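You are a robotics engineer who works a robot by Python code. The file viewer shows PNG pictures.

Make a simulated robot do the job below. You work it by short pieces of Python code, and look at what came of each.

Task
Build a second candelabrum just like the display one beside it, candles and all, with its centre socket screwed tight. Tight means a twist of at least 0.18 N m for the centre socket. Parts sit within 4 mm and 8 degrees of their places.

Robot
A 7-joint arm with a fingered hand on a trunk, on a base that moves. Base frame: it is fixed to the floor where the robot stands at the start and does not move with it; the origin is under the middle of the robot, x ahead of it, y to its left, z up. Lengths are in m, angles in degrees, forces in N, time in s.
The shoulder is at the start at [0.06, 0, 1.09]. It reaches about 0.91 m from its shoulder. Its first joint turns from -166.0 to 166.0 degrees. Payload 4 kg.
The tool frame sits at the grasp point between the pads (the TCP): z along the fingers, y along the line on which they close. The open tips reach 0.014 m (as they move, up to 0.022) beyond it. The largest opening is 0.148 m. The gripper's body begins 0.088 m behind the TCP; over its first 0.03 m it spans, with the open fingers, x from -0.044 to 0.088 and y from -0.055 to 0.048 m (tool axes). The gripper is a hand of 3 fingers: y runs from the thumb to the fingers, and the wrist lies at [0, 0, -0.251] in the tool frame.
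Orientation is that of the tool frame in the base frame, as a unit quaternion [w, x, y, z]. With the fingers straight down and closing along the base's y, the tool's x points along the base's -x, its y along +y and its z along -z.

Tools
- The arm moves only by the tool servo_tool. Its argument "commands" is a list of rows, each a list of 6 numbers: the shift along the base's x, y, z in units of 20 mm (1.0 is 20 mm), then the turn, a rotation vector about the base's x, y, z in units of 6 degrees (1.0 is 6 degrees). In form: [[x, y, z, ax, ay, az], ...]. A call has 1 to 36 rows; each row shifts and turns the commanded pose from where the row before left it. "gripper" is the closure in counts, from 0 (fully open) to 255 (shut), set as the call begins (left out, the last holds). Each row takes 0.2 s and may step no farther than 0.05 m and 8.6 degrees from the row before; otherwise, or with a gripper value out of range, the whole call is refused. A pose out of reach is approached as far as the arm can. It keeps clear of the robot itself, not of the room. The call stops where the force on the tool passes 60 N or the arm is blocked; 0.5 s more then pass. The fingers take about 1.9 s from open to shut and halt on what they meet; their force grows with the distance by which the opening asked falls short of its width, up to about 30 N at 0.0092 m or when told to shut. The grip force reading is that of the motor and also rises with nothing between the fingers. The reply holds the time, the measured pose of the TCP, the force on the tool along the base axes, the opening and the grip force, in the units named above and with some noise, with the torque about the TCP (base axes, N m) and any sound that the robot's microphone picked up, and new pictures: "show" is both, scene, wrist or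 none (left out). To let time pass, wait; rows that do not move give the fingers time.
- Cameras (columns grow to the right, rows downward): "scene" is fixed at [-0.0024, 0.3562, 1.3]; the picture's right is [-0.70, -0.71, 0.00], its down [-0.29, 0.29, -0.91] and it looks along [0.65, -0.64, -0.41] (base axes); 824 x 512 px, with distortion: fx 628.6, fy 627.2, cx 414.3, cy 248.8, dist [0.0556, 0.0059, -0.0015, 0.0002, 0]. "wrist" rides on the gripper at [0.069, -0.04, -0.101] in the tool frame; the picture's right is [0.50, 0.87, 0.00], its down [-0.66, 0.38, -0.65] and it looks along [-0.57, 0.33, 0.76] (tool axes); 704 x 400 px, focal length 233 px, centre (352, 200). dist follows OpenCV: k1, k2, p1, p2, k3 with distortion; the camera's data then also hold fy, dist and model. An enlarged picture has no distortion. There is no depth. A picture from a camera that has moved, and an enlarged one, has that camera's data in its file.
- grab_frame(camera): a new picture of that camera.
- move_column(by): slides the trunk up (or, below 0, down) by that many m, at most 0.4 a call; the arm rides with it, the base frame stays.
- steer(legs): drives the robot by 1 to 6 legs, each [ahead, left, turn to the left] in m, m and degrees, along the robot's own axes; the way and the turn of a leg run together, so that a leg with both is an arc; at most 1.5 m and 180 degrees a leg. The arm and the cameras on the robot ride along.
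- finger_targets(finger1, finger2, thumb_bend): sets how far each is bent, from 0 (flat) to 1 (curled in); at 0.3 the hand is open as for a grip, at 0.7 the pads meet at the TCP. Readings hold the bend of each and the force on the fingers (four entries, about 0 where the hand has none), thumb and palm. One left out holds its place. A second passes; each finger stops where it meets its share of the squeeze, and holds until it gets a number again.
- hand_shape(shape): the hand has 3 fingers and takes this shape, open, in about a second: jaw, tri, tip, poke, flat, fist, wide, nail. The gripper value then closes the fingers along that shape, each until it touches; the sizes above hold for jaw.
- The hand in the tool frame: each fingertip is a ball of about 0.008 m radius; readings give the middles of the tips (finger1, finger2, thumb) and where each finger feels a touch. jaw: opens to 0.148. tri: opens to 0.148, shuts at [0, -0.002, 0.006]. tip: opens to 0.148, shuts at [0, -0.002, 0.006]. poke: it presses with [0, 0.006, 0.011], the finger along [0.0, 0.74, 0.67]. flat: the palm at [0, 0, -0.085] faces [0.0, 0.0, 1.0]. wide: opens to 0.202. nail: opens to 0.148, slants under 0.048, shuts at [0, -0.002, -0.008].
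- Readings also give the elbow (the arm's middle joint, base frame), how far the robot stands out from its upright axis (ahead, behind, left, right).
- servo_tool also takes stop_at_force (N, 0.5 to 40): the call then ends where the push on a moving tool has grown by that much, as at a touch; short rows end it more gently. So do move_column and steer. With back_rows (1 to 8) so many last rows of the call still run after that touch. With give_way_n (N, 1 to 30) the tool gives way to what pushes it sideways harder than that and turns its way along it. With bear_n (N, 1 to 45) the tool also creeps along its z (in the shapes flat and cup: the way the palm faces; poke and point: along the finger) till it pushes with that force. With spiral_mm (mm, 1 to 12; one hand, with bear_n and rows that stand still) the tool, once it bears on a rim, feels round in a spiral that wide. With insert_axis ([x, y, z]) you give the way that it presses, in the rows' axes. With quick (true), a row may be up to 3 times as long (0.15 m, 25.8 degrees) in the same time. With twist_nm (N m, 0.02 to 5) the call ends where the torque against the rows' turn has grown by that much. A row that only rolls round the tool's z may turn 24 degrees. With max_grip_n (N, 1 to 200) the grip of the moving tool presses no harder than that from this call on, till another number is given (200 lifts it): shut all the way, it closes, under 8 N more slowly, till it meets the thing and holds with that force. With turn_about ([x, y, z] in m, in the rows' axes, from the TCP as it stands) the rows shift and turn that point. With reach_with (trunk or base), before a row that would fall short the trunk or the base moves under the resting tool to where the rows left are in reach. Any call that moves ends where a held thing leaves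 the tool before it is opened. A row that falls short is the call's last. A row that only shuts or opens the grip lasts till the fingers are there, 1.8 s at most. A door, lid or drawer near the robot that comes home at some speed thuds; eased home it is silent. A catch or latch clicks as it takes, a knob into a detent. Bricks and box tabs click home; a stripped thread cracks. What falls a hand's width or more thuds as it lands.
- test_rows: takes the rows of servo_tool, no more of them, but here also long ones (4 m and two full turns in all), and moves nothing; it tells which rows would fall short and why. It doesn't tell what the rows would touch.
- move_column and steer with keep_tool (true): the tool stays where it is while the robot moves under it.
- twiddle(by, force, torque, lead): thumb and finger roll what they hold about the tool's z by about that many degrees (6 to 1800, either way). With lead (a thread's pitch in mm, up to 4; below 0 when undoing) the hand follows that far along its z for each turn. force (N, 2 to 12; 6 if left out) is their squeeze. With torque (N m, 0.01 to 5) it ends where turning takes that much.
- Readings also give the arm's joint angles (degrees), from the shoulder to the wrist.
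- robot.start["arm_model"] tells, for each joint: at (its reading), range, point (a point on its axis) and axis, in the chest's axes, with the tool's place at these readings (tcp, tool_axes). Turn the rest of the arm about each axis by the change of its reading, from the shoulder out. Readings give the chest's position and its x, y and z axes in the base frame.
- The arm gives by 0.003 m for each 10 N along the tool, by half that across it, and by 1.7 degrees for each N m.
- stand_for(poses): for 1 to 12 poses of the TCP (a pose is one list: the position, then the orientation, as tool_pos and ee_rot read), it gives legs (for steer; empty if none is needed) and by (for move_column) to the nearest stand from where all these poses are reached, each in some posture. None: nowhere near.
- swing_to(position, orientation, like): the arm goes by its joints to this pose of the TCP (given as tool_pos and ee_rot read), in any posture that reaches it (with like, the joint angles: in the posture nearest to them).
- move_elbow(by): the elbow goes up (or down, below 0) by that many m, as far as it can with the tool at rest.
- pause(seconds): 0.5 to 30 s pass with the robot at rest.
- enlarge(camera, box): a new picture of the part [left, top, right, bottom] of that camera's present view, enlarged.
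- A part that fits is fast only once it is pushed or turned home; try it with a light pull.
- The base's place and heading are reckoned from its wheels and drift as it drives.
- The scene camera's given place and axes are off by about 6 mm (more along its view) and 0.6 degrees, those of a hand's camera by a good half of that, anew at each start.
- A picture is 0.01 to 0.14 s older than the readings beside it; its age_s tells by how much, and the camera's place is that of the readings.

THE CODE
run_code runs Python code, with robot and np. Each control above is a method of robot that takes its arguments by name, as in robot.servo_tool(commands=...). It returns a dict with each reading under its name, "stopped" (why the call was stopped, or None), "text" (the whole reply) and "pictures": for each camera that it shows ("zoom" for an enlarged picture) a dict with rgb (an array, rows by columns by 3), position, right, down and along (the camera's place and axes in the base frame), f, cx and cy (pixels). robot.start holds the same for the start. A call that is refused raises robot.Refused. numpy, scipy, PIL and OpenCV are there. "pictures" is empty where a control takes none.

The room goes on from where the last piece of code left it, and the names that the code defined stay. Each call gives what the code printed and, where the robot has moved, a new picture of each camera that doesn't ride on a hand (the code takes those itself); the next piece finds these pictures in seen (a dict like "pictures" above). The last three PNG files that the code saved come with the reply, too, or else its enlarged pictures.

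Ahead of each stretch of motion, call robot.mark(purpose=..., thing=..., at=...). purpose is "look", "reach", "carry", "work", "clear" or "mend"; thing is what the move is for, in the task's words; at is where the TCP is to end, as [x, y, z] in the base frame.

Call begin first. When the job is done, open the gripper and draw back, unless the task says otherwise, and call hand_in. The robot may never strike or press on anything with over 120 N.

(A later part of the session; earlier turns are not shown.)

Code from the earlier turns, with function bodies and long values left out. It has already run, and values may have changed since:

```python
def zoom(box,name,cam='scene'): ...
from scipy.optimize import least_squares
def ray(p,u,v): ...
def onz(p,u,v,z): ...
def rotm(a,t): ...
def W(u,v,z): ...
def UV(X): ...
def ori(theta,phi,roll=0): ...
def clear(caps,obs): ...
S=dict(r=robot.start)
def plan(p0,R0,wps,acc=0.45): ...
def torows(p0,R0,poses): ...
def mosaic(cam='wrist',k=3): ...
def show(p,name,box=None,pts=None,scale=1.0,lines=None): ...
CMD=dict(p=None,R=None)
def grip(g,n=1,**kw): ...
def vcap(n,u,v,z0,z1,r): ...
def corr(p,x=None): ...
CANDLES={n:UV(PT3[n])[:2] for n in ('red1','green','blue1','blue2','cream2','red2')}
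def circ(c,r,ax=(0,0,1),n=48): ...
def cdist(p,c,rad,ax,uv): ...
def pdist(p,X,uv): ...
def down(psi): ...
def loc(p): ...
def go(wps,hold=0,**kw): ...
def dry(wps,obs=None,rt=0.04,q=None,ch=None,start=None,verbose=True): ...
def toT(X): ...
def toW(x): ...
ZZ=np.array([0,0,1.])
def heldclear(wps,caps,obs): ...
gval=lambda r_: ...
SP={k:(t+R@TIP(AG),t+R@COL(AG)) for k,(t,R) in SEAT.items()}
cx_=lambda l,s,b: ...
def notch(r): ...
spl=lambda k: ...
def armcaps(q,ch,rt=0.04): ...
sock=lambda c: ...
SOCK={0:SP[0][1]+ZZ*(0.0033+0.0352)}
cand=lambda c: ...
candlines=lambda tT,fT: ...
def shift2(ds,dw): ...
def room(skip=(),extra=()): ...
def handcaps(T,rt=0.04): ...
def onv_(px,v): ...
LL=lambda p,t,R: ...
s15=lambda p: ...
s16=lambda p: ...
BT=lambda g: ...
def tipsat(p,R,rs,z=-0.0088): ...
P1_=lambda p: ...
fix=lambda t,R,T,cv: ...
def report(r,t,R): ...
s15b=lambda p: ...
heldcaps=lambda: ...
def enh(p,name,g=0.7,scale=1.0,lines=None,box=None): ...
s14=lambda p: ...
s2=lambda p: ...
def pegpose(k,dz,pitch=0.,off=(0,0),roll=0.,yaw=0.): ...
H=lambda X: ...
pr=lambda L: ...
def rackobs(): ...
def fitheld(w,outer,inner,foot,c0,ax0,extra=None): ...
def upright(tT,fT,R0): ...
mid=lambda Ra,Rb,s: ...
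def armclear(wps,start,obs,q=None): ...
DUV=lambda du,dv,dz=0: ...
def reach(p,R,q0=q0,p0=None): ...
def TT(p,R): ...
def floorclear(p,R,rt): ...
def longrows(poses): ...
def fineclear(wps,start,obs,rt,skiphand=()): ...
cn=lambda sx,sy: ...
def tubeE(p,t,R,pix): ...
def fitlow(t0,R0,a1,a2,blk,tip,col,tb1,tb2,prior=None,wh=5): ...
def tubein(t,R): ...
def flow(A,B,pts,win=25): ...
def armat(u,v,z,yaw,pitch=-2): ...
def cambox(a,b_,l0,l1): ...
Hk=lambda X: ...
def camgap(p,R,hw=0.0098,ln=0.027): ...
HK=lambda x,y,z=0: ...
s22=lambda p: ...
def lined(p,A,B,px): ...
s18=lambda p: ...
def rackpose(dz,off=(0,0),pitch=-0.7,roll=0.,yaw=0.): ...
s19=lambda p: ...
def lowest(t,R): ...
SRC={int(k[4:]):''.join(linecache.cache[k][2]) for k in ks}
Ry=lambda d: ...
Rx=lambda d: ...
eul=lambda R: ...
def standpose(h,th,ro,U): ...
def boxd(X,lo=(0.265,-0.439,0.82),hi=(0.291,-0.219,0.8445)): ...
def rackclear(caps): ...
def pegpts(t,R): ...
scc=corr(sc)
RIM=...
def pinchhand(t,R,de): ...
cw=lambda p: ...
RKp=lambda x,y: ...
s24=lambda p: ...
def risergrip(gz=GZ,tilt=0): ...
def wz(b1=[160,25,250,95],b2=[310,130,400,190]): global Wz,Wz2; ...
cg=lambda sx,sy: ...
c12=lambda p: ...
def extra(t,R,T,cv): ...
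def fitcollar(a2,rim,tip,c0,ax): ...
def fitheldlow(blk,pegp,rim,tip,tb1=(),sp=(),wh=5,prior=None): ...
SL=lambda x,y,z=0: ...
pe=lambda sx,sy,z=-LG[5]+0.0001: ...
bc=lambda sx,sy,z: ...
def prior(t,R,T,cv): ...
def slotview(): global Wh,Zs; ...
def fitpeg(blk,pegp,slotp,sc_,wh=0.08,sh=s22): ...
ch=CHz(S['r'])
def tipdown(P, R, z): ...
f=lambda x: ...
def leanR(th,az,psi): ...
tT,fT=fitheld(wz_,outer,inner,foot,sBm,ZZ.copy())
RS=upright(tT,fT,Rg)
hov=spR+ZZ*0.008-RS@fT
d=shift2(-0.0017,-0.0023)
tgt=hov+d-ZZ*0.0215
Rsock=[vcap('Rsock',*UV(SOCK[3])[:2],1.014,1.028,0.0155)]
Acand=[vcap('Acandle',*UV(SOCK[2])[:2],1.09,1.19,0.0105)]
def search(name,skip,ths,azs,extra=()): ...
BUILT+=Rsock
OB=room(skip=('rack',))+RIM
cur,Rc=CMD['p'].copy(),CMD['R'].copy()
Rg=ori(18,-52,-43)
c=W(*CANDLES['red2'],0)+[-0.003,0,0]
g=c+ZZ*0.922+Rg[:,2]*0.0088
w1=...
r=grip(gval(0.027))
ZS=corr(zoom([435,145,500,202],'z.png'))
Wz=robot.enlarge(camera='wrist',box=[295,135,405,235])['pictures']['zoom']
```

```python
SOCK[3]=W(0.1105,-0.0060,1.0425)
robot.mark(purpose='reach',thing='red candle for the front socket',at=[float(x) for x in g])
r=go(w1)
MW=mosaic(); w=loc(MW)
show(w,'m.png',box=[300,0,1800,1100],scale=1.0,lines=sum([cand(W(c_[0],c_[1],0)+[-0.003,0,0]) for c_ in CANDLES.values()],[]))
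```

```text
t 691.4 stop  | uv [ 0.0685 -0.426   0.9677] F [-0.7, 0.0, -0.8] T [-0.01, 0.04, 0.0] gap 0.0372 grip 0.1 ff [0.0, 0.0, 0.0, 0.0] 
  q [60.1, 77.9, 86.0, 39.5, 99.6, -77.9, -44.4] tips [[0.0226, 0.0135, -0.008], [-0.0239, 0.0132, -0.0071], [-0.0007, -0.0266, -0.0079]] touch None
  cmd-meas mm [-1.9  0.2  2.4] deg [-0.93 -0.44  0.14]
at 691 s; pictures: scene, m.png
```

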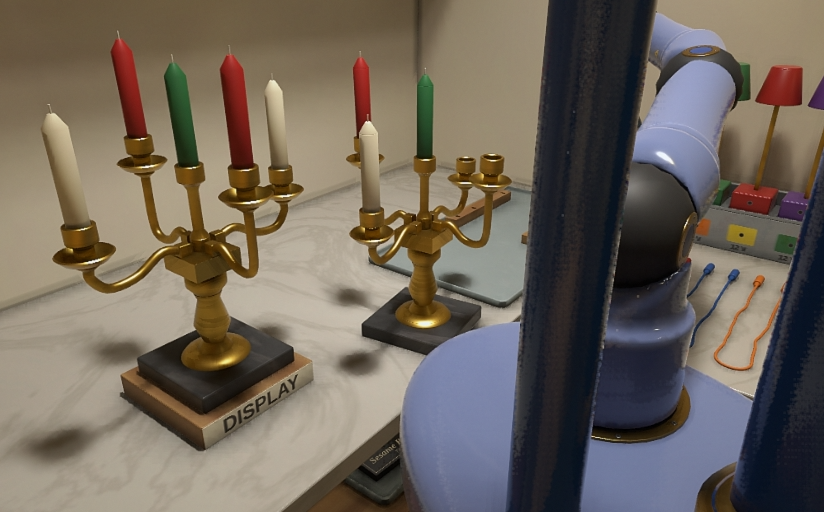

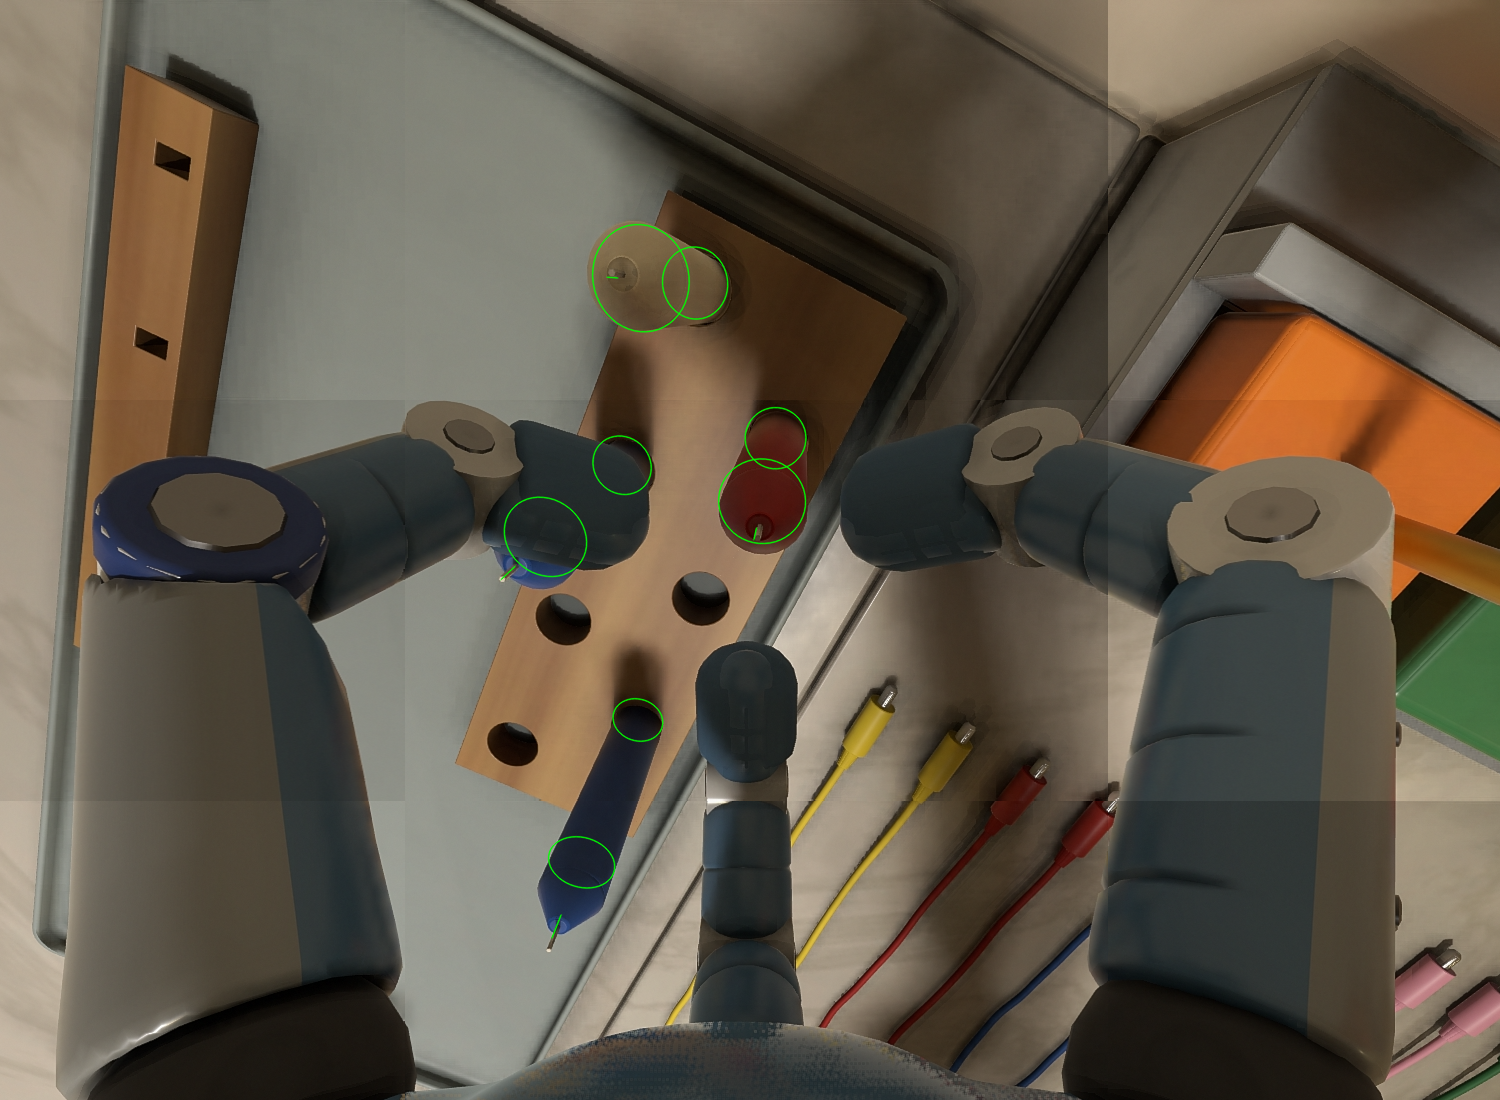

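```python
B_=[300,0]
def f(x):
    A,B=W(x[0],x[1],0.9),W(x[0],x[1],1.1)
    return np.array([lined(w,A,W(x[0],x[1],0.95),cx_((1400,535),1,B_)[0] if np.ndim(cx_((1400,535),1,B_))>1 else cx_((1400,535),1,B_)),lined(scc,A,B,(678,130))])*1000
rr=least_squares(f,[-0.08,-0.5],x_scale=0.001); print('lamp axis',rr.x,rr.fun)
lu,lv=rr.x
for p_ in ((683,60),(683,96),(664,94),(702,96)):
    o,d_=ray(scc,*p_); s=((W(lu,lv,0)-o)[:2]@d_[:2])/(d_[:2]@d_[:2]); print(p_,UV(o+d_*s).round(3))
LAMP=[vcap('lamp',lu,lv,0.85,1.16,0.045),vcap('lamp',lu-0.09,lv,0.85,1.16,0.045)]
top=onz(w,*cx_((760,526),1,B_),0.9465); print('red',UV(top),'cream',UV(onz(w,*cx_((622,273),1,B_),0.9465)),'blue1',UV(onz(w,*cx_((515,568),1,B_),0.9465)))
CR=onz(w,*cx_((622,273),1,B_),0.9465)
g=np.r_[top[:2],0.922]+Rg[:,2]*0.0088
dry([(g,Rg,0.06)],obs=LAMP,rt=0.027)
```

```text
lamp axis [-0.0482 -0.4807] [0. 0.]
(683, 60) [-0.035 -0.477  1.143]
(683, 96) [-0.046 -0.48   1.08 ]
(664, 94) [-0.015 -0.471  1.082]
(702, 96) [-0.076 -0.487  1.083]
red [ 0.0647 -0.4245  0.9465] cream [ 0.1091 -0.4573  0.9465] blue1 [ 0.1094 -0.391   0.9465]
rows 5 ikerr 0.0000 clear 0.0138 ('f1p', 'lamp') q_end [ 61.  82.  84.  42.  98. -74. -43.] elbow [-0.169 -0.101  1.134] margin [103.  36.  61.  36.  64.  37. 127.] maxstep 1.0
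 test: every row is in reach
at 691 s; pictures: scene
```

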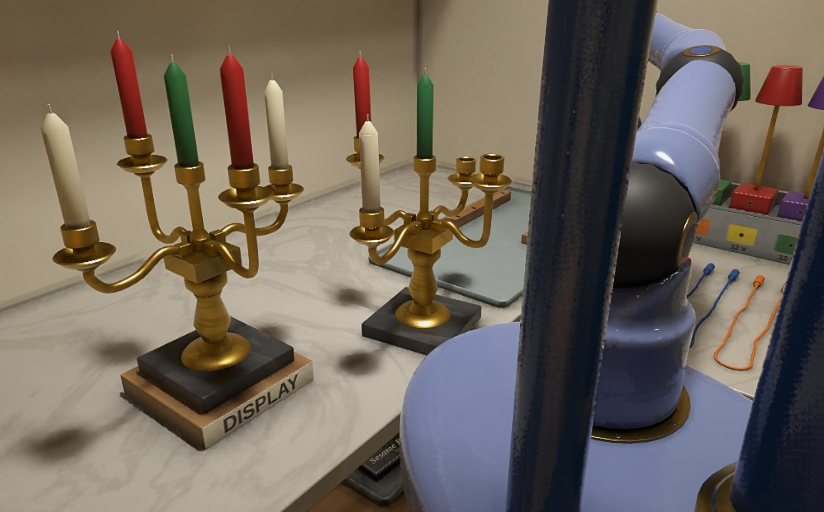

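```python
r=go([(g+ZZ*0.035,Rg,0.07,0.008),(g,Rg,0.07)],stop_at_force=None) if False else go([(g+ZZ*0.035,Rg,0.07,0.008),(g,Rg,0.07)])
r=grip(255,n=1,max_grip_n=10); r=grip(255,n=2); notch(r)
Wz=robot.enlarge(camera='wrist',box=[270,90,435,290])['pictures']['zoom']; enh(loc(Wz),'m.png',g=0.6,scale=2.2,lines=cand(top))
```

```text
t 692.7 stop  | uv [ 0.0677 -0.4284  0.9104] F [0.6, -0.2, 0.3] T [0.01, -0.02, -0.04] gap 0.0372 grip 0.0 ff [0.0, 0.0, 0.1, 0.0] 
  q [61.9, 82.1, 83.9, 43.5, 98.0, -72.6, -42.4] tips [[0.0226, 0.0135, -0.008], [-0.0239, 0.0132, -0.0071], [-0.0007, -0.0266, -0.0079]] touch None
  cmd-meas mm [-1.9  1.3  2.5] deg [-0.96 -0.53  0.16]
t 694.4 stop  | uv [ 0.0677 -0.4278  0.9114] F [-0.4, 0.21, 0.19] T [0.09, 0.05, 0.01] gap 0.0194 grip 10.4 ff [7.0, 9.0, 6.7, 0.1] 
  q [61.8, 82.1, 83.9, 43.4, 98.1, -72.7, -42.5] tips [[0.0141, 0.0082, -0.009], [-0.0143, 0.0084, -0.0092], [-0.0005, -0.018, -0.0089]] touch [[0.0094, 0.004, -0.0095], [-0.011, 0.0048, -0.0003], [0.0018, -0.012, -0.0099]]
t 694.9 stop  | uv [ 0.0677 -0.4278  0.9114] F [-0.69, 0.89, 0.26] T [0.08, 0.08, 0.0] gap 0.0194 grip 10.5 ff [7.1, 9.0, 6.8, 0.0] 
  q [61.8, 82.1, 83.9, 43.3, 98.1, -72.8, -42.5] tips [[0.0141, 0.0082, -0.009], [-0.0143, 0.0084, -0.0092], [-0.0005, -0.018, -0.0089]] touch [[0.0102, 0.0033, -0.0088], [-0.0112, 0.005, -0.0011], [0.001, -0.0118, -0.0099]]
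  tip r 16.3 z -9.0 touch r 10.7 z -8.8  angle -2
  tip r 16.6 z -9.2 touch r 12.3 z -1.1  angle -62
  tip r 18.0 z -8.9 touch r 11.8 z -9.9  angle 9
at 695 s; pictures: scene, m.png
```

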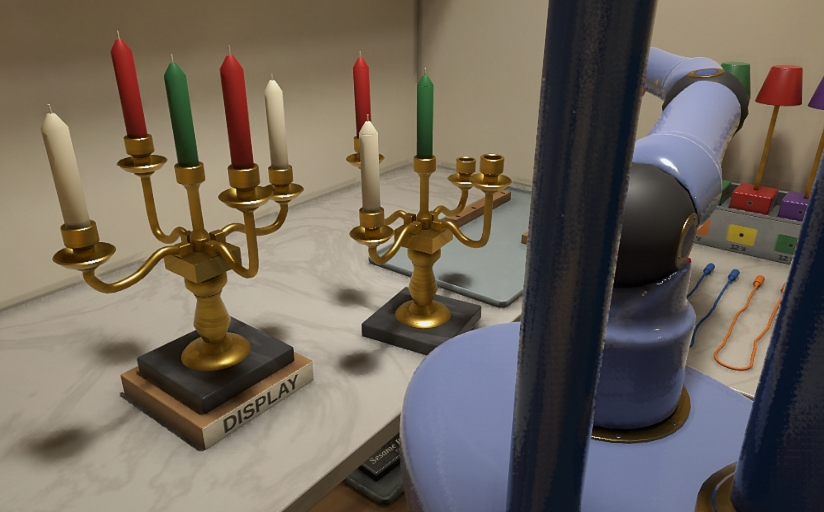

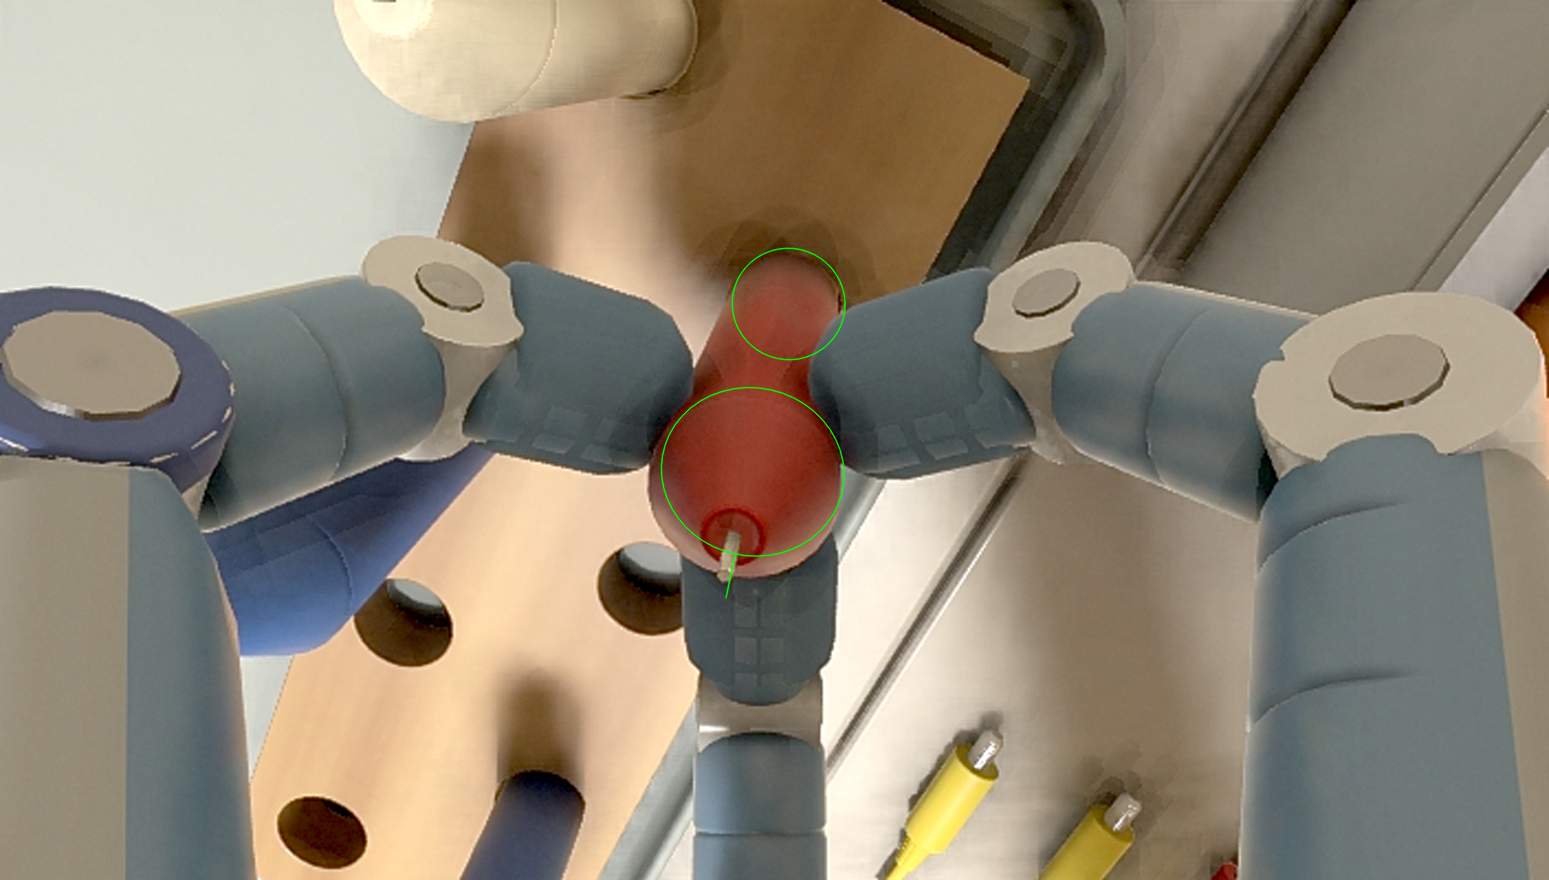

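```python
tT=toT(np.r_[top[:2],0.9465]); fT=toT(np.r_[top[:2],0.8260]); print(tT,fT)
CANDLES.pop('red2',None); OB=room(skip=('rack',))+RIM+LAMP
RS=upright(tT,fT,down(-143)); hov=SOCK[2]+ZZ*0.011-RS@fT
wl=[(g+ZZ*0.03,Rg,0.06,0.008),(g+DUV(-0.003,0.045,0.145),Rg,0.17)]
q=dry(wl,obs=OB,rt=0.017); heldclear(wl,[('cand',tT,fT-np.array([0,0,0.01]),0.0102)],[o for o in OB if o[0] not in('crack',)])
robot.mark(purpose='carry',thing='red candle into the front socket',at=[float(x) for x in hov-ZZ*0.03])
r=go(wl); notch(r)
Wz=robot.enlarge(camera='wrist',box=[300,110,420,240])['pictures']['zoom']; enh(loc(Wz),'m.png',g=0.6,scale=2.2,lines=candlines(tT,fT))
```

```text
[ 0.0055 -0.0052 -0.0321] [-0.0217  0.0202  0.0825]
rows 8 ikerr 0.0000 clear 0.0133 ('thm', 'cream1') q_end [ 65.  69.  89.  49. 104. -86. -38.] elbow [-0.189 -0.082  1.212] margin [ 99.  37.  58.  38.  60.  29. 128.] maxstep 3.0
 test: every row is in reach
 held clear (np.float64(0.031), 'cand', 'blue1')
t 696.9 stop  | uv [ 0.0663 -0.3831  1.0557] F [0.9, -0.2, 0.0] T [0.02, 0.02, 0.01] gap 0.0192 grip 6.6 ff [4.9, 3.8, 5.0, 0.1] 
  q [65.9, 69.6, 90.7, 51.2, 102.1, -84.4, -37.0] tips [[0.013, 0.0079, -0.009], [-0.013, 0.0081, -0.0086], [-0.0005, -0.018, -0.0089]] touch [[0.0086, 0.0039, -0.0096], [-0.0088, 0.0033, -0.0081], [-0.0001, -0.0122, -0.0093]]
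  cmd-meas mm [-2.8  0.7  3. ] deg [-1.04 -0.6   0.14]
  tip r 15.2 z -9.0 touch r 9.4 z -9.6  angle 6
  tip r 15.3 z -8.6 touch r 9.4 z -8.1  angle -5
  tip r 18.0 z -8.9 touch r 12.2 z -9.3  angle 4
at 697 s; pictures: scene, m.png
```

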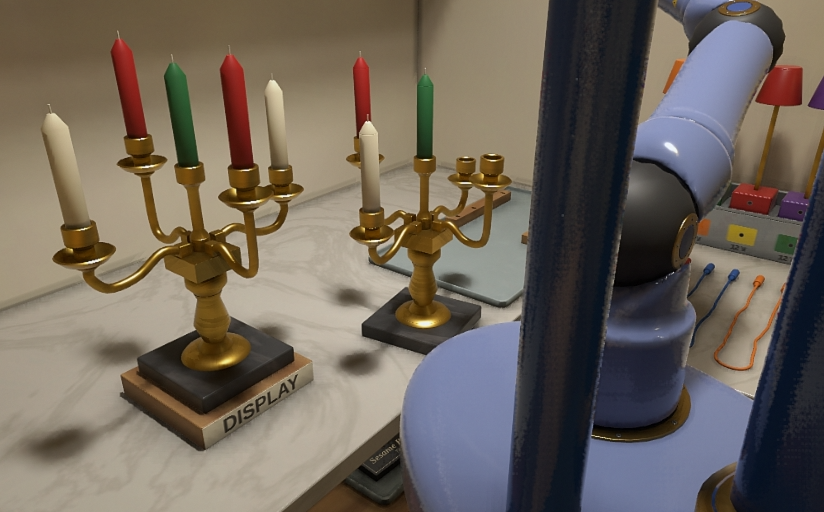

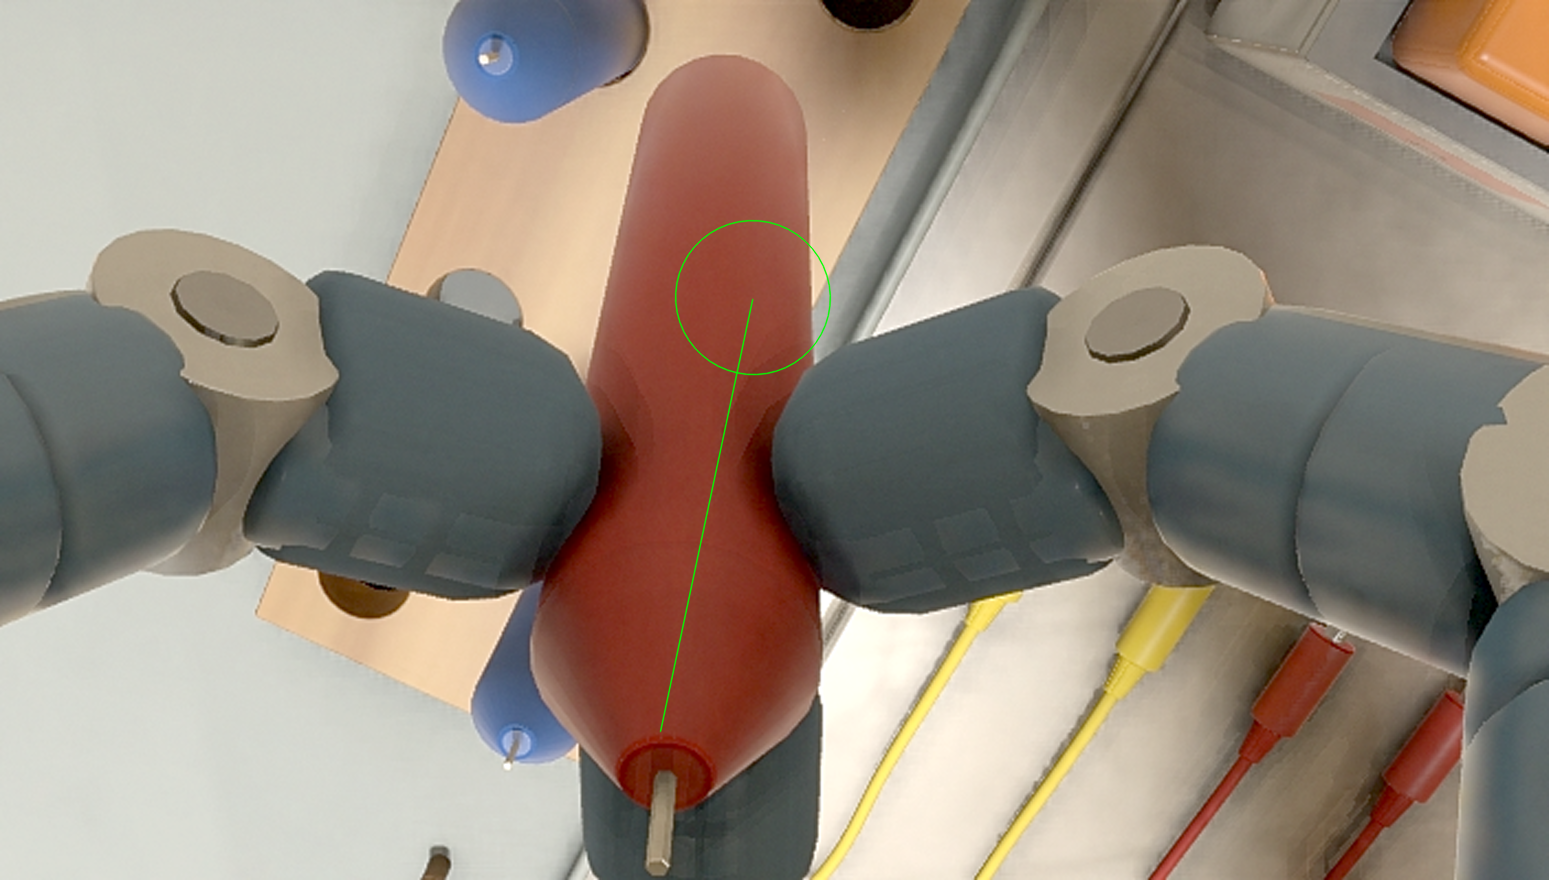

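```python
def fitcand(a,top_,foot_,sc_=s22):
    tch=np.mean([x for x in S['r']['touch'] if x],axis=0); print('touch centre',tch.round(4))
    def un(x):
        ax=np.r_[x[3:5],1.]; ax/=np.linalg.norm(ax); return x[:3],x[:3]+ax*0.1205,ax
    def f(x):
        t_,f_,ax=un(x); c=t_+ax*(tch[2]-t_[2])/ax[2]
        return np.r_[pdist(a,toW(t_),sc_(top_)),cdist(a,toW(f_),0.0103,CMD['R']@ax,sc_(foot_)),(c[:2]-tch[:2])*1.0,(t_[2]+0.034)*0.15]*1000
    rr=least_squares(f,[0,0,-0.034,0,0],x_scale=0.001); t_,f_,ax=un(rr.x); print('top',(t_*1000).round(1),'foot',(f_*1000).round(1),'tilt %.1f'%np.degrees(np.arccos(ax[2])),rr.fun.round(1)); return t_,f_
tT,fT=fitcand(loc(Wz),(665,773),[(645,112),(657,87),(680,66),(725,55),(770,68),(792,90),(803,118)])
cur,Rc=CMD['p'].copy(),CMD['R'].copy()
RS=upright(tT,fT,down(-143)); hov=SOCK[2]+np.array([-0.001,0.0015,0])+ZZ*0.012-RS@fT
wps=[(W(0.04,-0.2,1.16),mid(Rc,RS,0.45),0.235,0.06),(hov+DUV(-0.006,-0.05,0.025),RS,0.22,0.025),(hov+ZZ*0.012,RS,0.1,0.008),(hov,RS,0.06)]
q=dry(wps,obs=OB,rt=0.017); armclear(wps,(cur,Rc),OB); heldclear(wps,[('cand',tT,fT-np.array([0,0,0.01]),0.0102)],[o for o in OB if o[0] not in('Asock',)])
q=dry([(hov-ZZ*0.031,RS)],obs=OB,rt=0.025,start=(hov,RS),q=q)
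```

```text
touch centre [-0.0001 -0.0017 -0.009 ]
top [  1.7  -3.2 -31.6] foot [-6.4  6.9 88.2] tilt 6.2 [-0.4  0.  -0.   0.  -0.  -0.1  0.1  0.1 -0.   0.3  0.4  0.4]
rows 16 ikerr 0.0000 clear 0.0461 ('f1p', 'lamp') q_end [104.  36. 140. 114. 151. -96.  63.] elbow [-0.31   0.088  1.378] margin [ 60.  50.   7.  33.  12.  15. 109.] maxstep 10.0
 test: every row is in reach
  arm links (np.float64(0.0912), 'wrist', 'lamp')
 held clear (np.float64(0.0318), 'cand', 'A')
rows 3 ikerr 0.0000 clear 0.0579 ('thm', 'Ccandle') q_end [105.  37. 138. 120. 150. -91.  64.] elbow [-0.313  0.084  1.375] margin [ 59.  81.   8.  27.  13.  20. 108.] maxstep 3.0
at 697 s; pictures: scene
```

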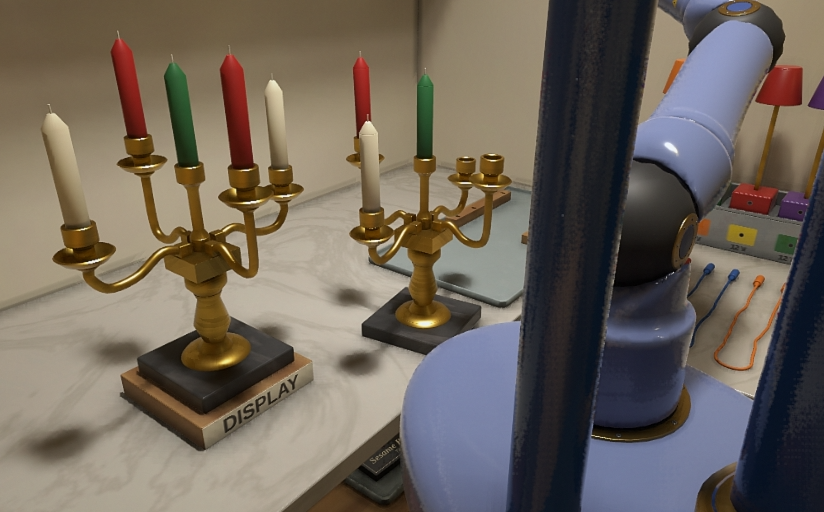

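```python
poses=plan(cur,Rc,wps)+[(hov-ZZ*0.031,RS),(hov+ZZ*0.025,RS)]; print(robot.test_rows(commands=torows(cur,Rc,poses))['text'][:200])
r=go(wps); notch(r)
MW=mosaic()
Wz=robot.enlarge(camera='wrist',box=[305,90,410,170])['pictures']['zoom']; enh(loc(Wz),'m.png',g=0.6,scale=1.8,lines=candlines(tT,fT)+sock(SOCK[2]))
ZS=corr(zoom([440,35,545,190],'z.png')); enh(ZS,'z.png',g=0.7,scale=2.2,lines=candlines(tT,fT)+sock(SOCK[2]))
```

```text
every row is in reach
fingertips at the last pose, as now bent (base frame): [[0.45, -0.225, 1.222], [0.468, -0.206, 1.22], [0.478, -0.234, 1.223]]
t 700.6 stop  | uv [0.008  0.1083 1.1858] F [-0.7, 0.2, -0.2] T [0.01, 0.05, 0.0] gap 0.0184 grip 7.3 ff [4.2, 3.2, 6.0, 0.0] 
  q [101.8, 36.8, 138.9, 114.8, 150.1, -96.4, 64.4] tips [[0.0148, 0.0074, -0.0083], [-0.0126, 0.0064, -0.0083], [-0.0005, -0.018, -0.0089]] touch [[0.0088, 0.0031, -0.0088], [-0.008, 0.004, -0.0084], [-0.0003, -0.0117, -0.0088]]
  cmd-meas mm [-1.8 -1.5  3.7] deg [-0.76  0.52  0.48]
  tip r 16.5 z -8.3 touch r 9.3 z -8.8  angle 4
  tip r 14.1 z -8.3 touch r 8.9 z -8.4  angle 1
  tip r 18.0 z -8.9 touch r 11.7 z -8.8  angle -1
at 701 s; pictures: scene, m.png, z.png
```

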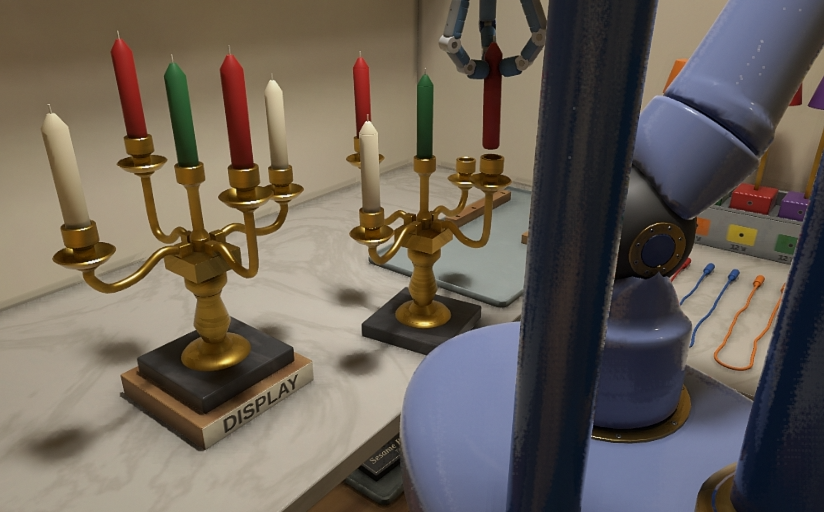

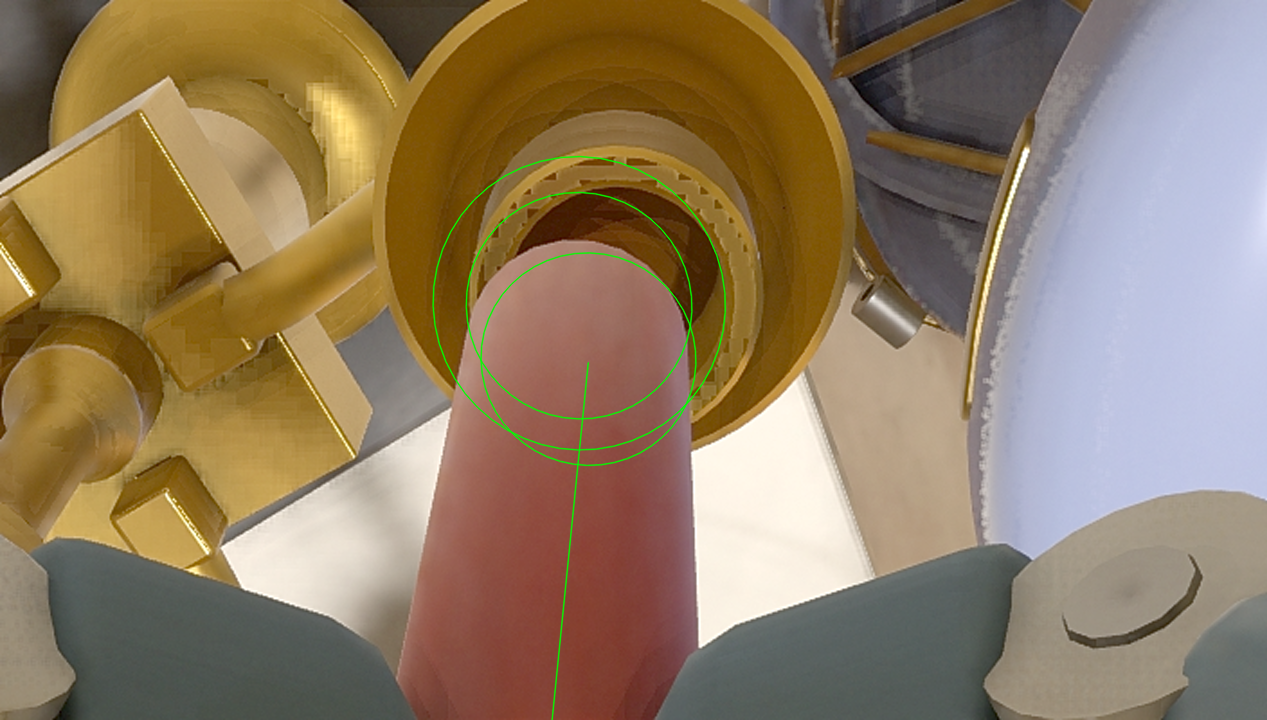

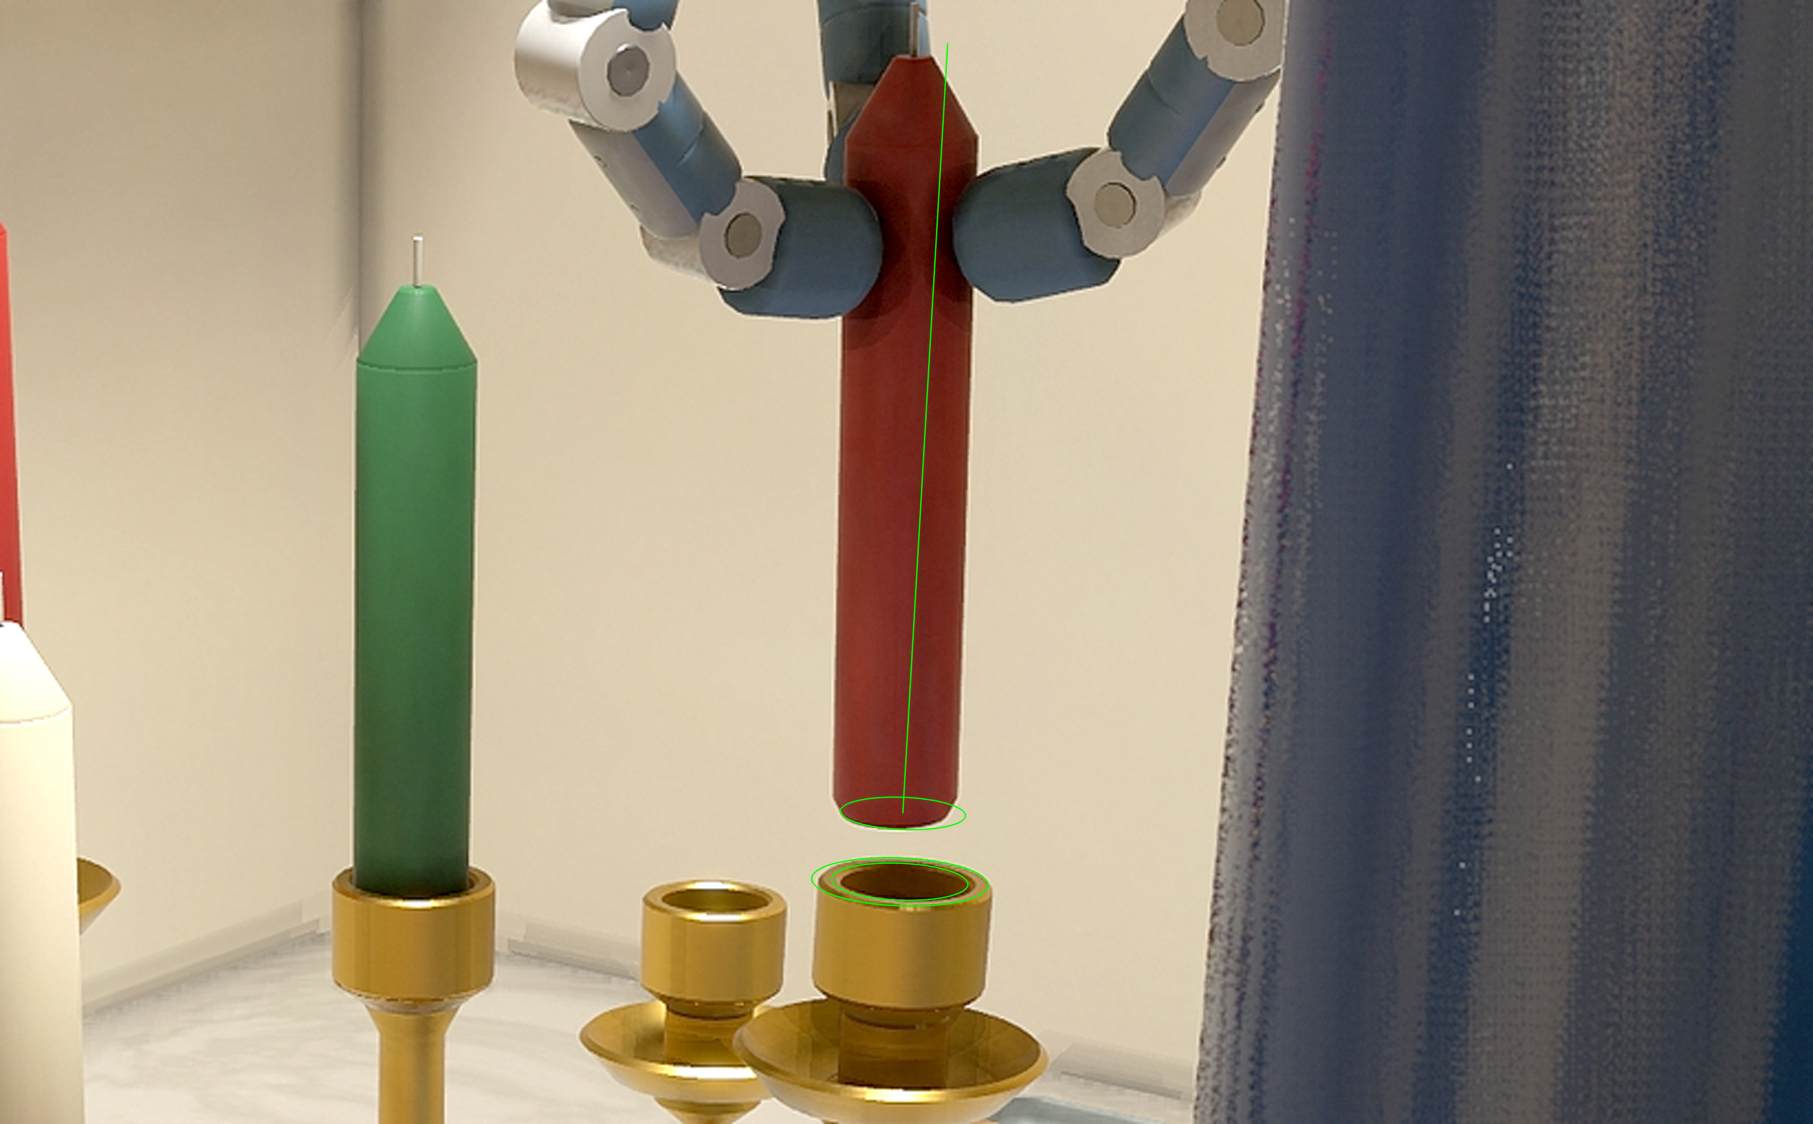

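```python
d=shift2(0.0021,0.0034); print(UV(hov+d)-UV(hov))
rt_=np.r_[np.array(ZS['right'])[:2],0]; rt_/=np.linalg.norm(rt_); Q=rotm(np.cross(ZZ,rt_),np.radians(1.8)); R2_=Q@RS; foot=toW(fT)+d; h2=foot-R2_@fT
r=go([(h2-ZZ*0.005,R2_,0.025)])
Wz=robot.enlarge(camera='wrist',box=[305,90,410,170])['pictures']['zoom']; enh(loc(Wz),'m.png',g=0.6,scale=1.4)
ZS=corr(zoom([465,125,520,185],'z.png')); enh(ZS,'z.png',g=0.7,scale=1.2)
```

```text
shift mm [-3.4  0.4] cond 1.7
[-0.0033  0.0009  0.    ]
t 701.6 stop  | uv [0.0032 0.1058 1.1812] F [0.2, 0.2, -0.3] T [0.06, -0.01, 0.01] gap 0.0184 grip 6.9 ff [4.2, 3.0, 6.0, 0.0] 
  q [103.8, 38.8, 139.9, 116.5, 150.3, -95.1, 64.4] tips [[0.0148, 0.0074, -0.0083], [-0.0126, 0.0064, -0.0083], [-0.0005, -0.018, -0.0089]] touch [[0.0086, 0.0027, -0.0097], [-0.0069, 0.0046, -0.0091], [-0.0003, -0.012, -0.0084]]
  cmd-meas mm [-2.2 -0.1  3.4] deg [-0.86  0.43  0.07]
at 702 s; pictures: scene, m.png, z.png
```

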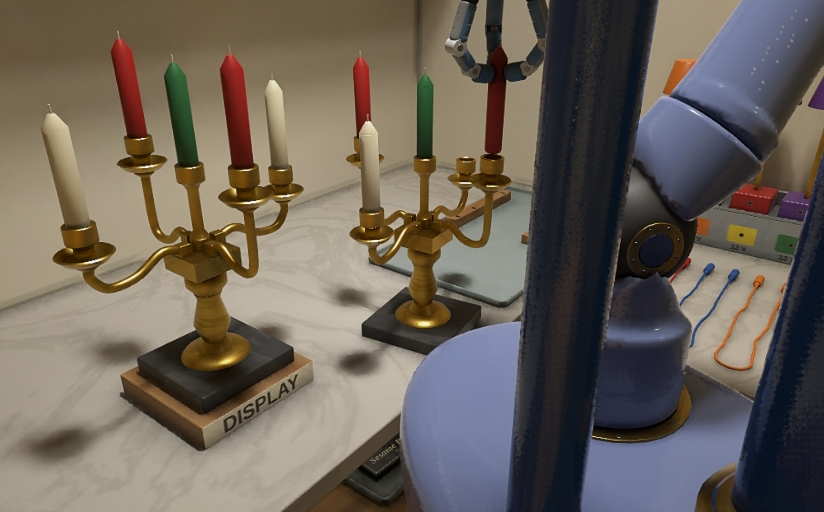

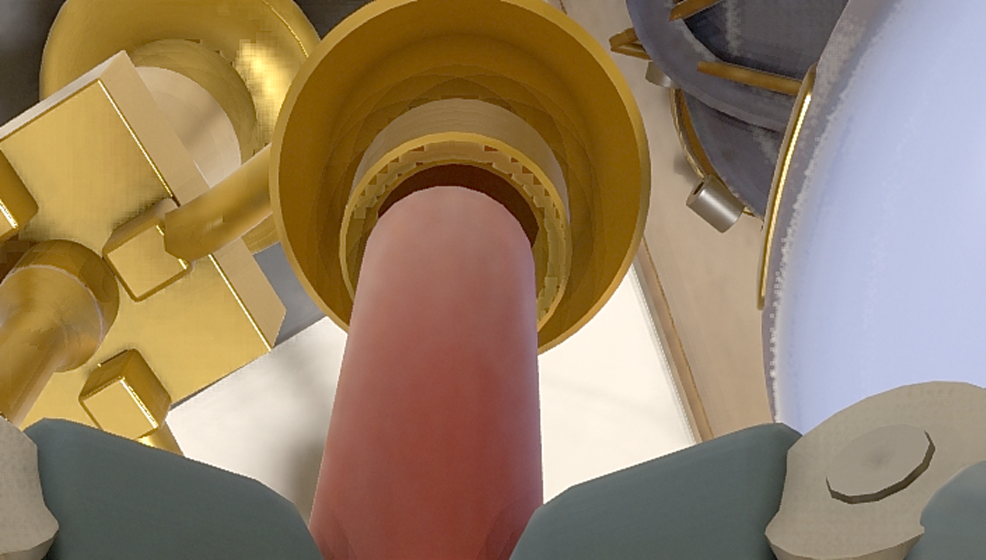

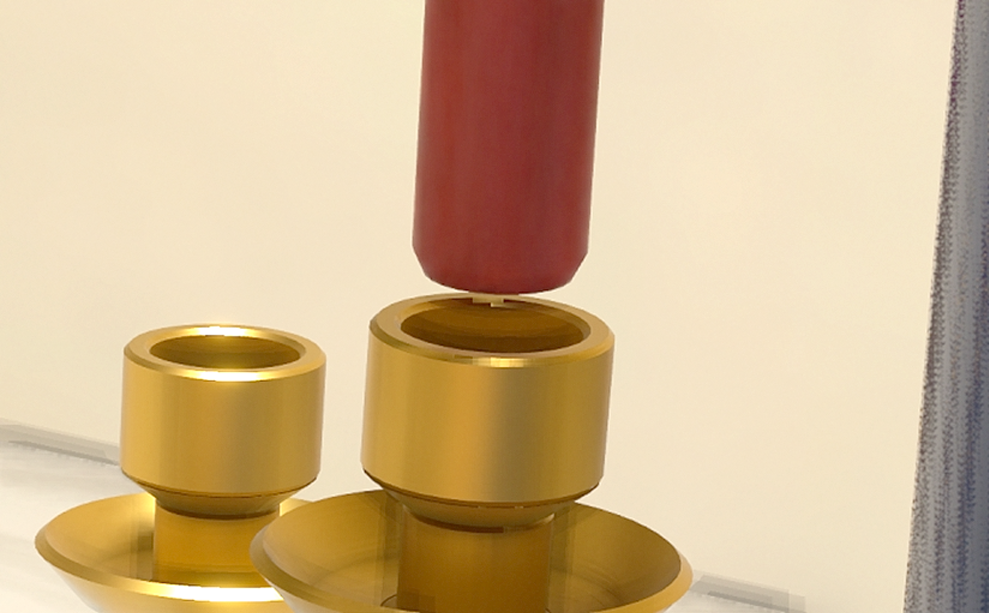

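```python
d=shift2(-0.0004,0.0); cur=CMD['p'].copy()
r=go([(cur+d-ZZ*0.005,R2_,0.025,0.003),(cur+d-ZZ*0.0275,R2_,0.022)],stop_at_force=3.2); notch(r)
ZS=corr(zoom([440,45,545,195],'z.png')); enh(ZS,'z.png',g=0.7,scale=1.6,lines=[np.array([SOCK[2],SOCK[2]+ZZ*(0.1205-0.0185)])])
print((toW(fT)[2]-SOCK[2][2])*1000)
```

```text
shift mm [0.1 0.4] cond 1.7
t 703.7 stop stopped in row 7: the force on the tool changed by as much as was asked; the commanded pos | uv [0.0032 0.1058 1.1559] F [0.3, -0.1, 0.7] T [0.0, -0.04, 0.01] gap 0.0192 grip 8.4 ff [5.4, 4.4, 7.4, 0.0] 
  q [103.7, 39.8, 138.6, 120.9, 149.2, -91.5, 65.6] tips [[0.0131, 0.007, -0.0106], [-0.0138, 0.0068, -0.0092], [-0.0005, -0.018, -0.0089]] touch [[0.0088, 0.0033, -0.0105], [-0.0084, 0.0027, -0.008], [0.0002, -0.0119, -0.0102]]
  stopped at [0.0005 0.1061 1.1594] short of the end by mm [ 0.   0.  -2.3]
  tip r 14.9 z -10.6 touch r 9.4 z -10.5  angle -1
  tip r 15.4 z -9.2 touch r 8.8 z -8.0  angle -10
  tip r 18.0 z -8.9 touch r 11.9 z -10.2  angle 12
-18.20251825704866
at 704 s; pictures: scene, z.png
```

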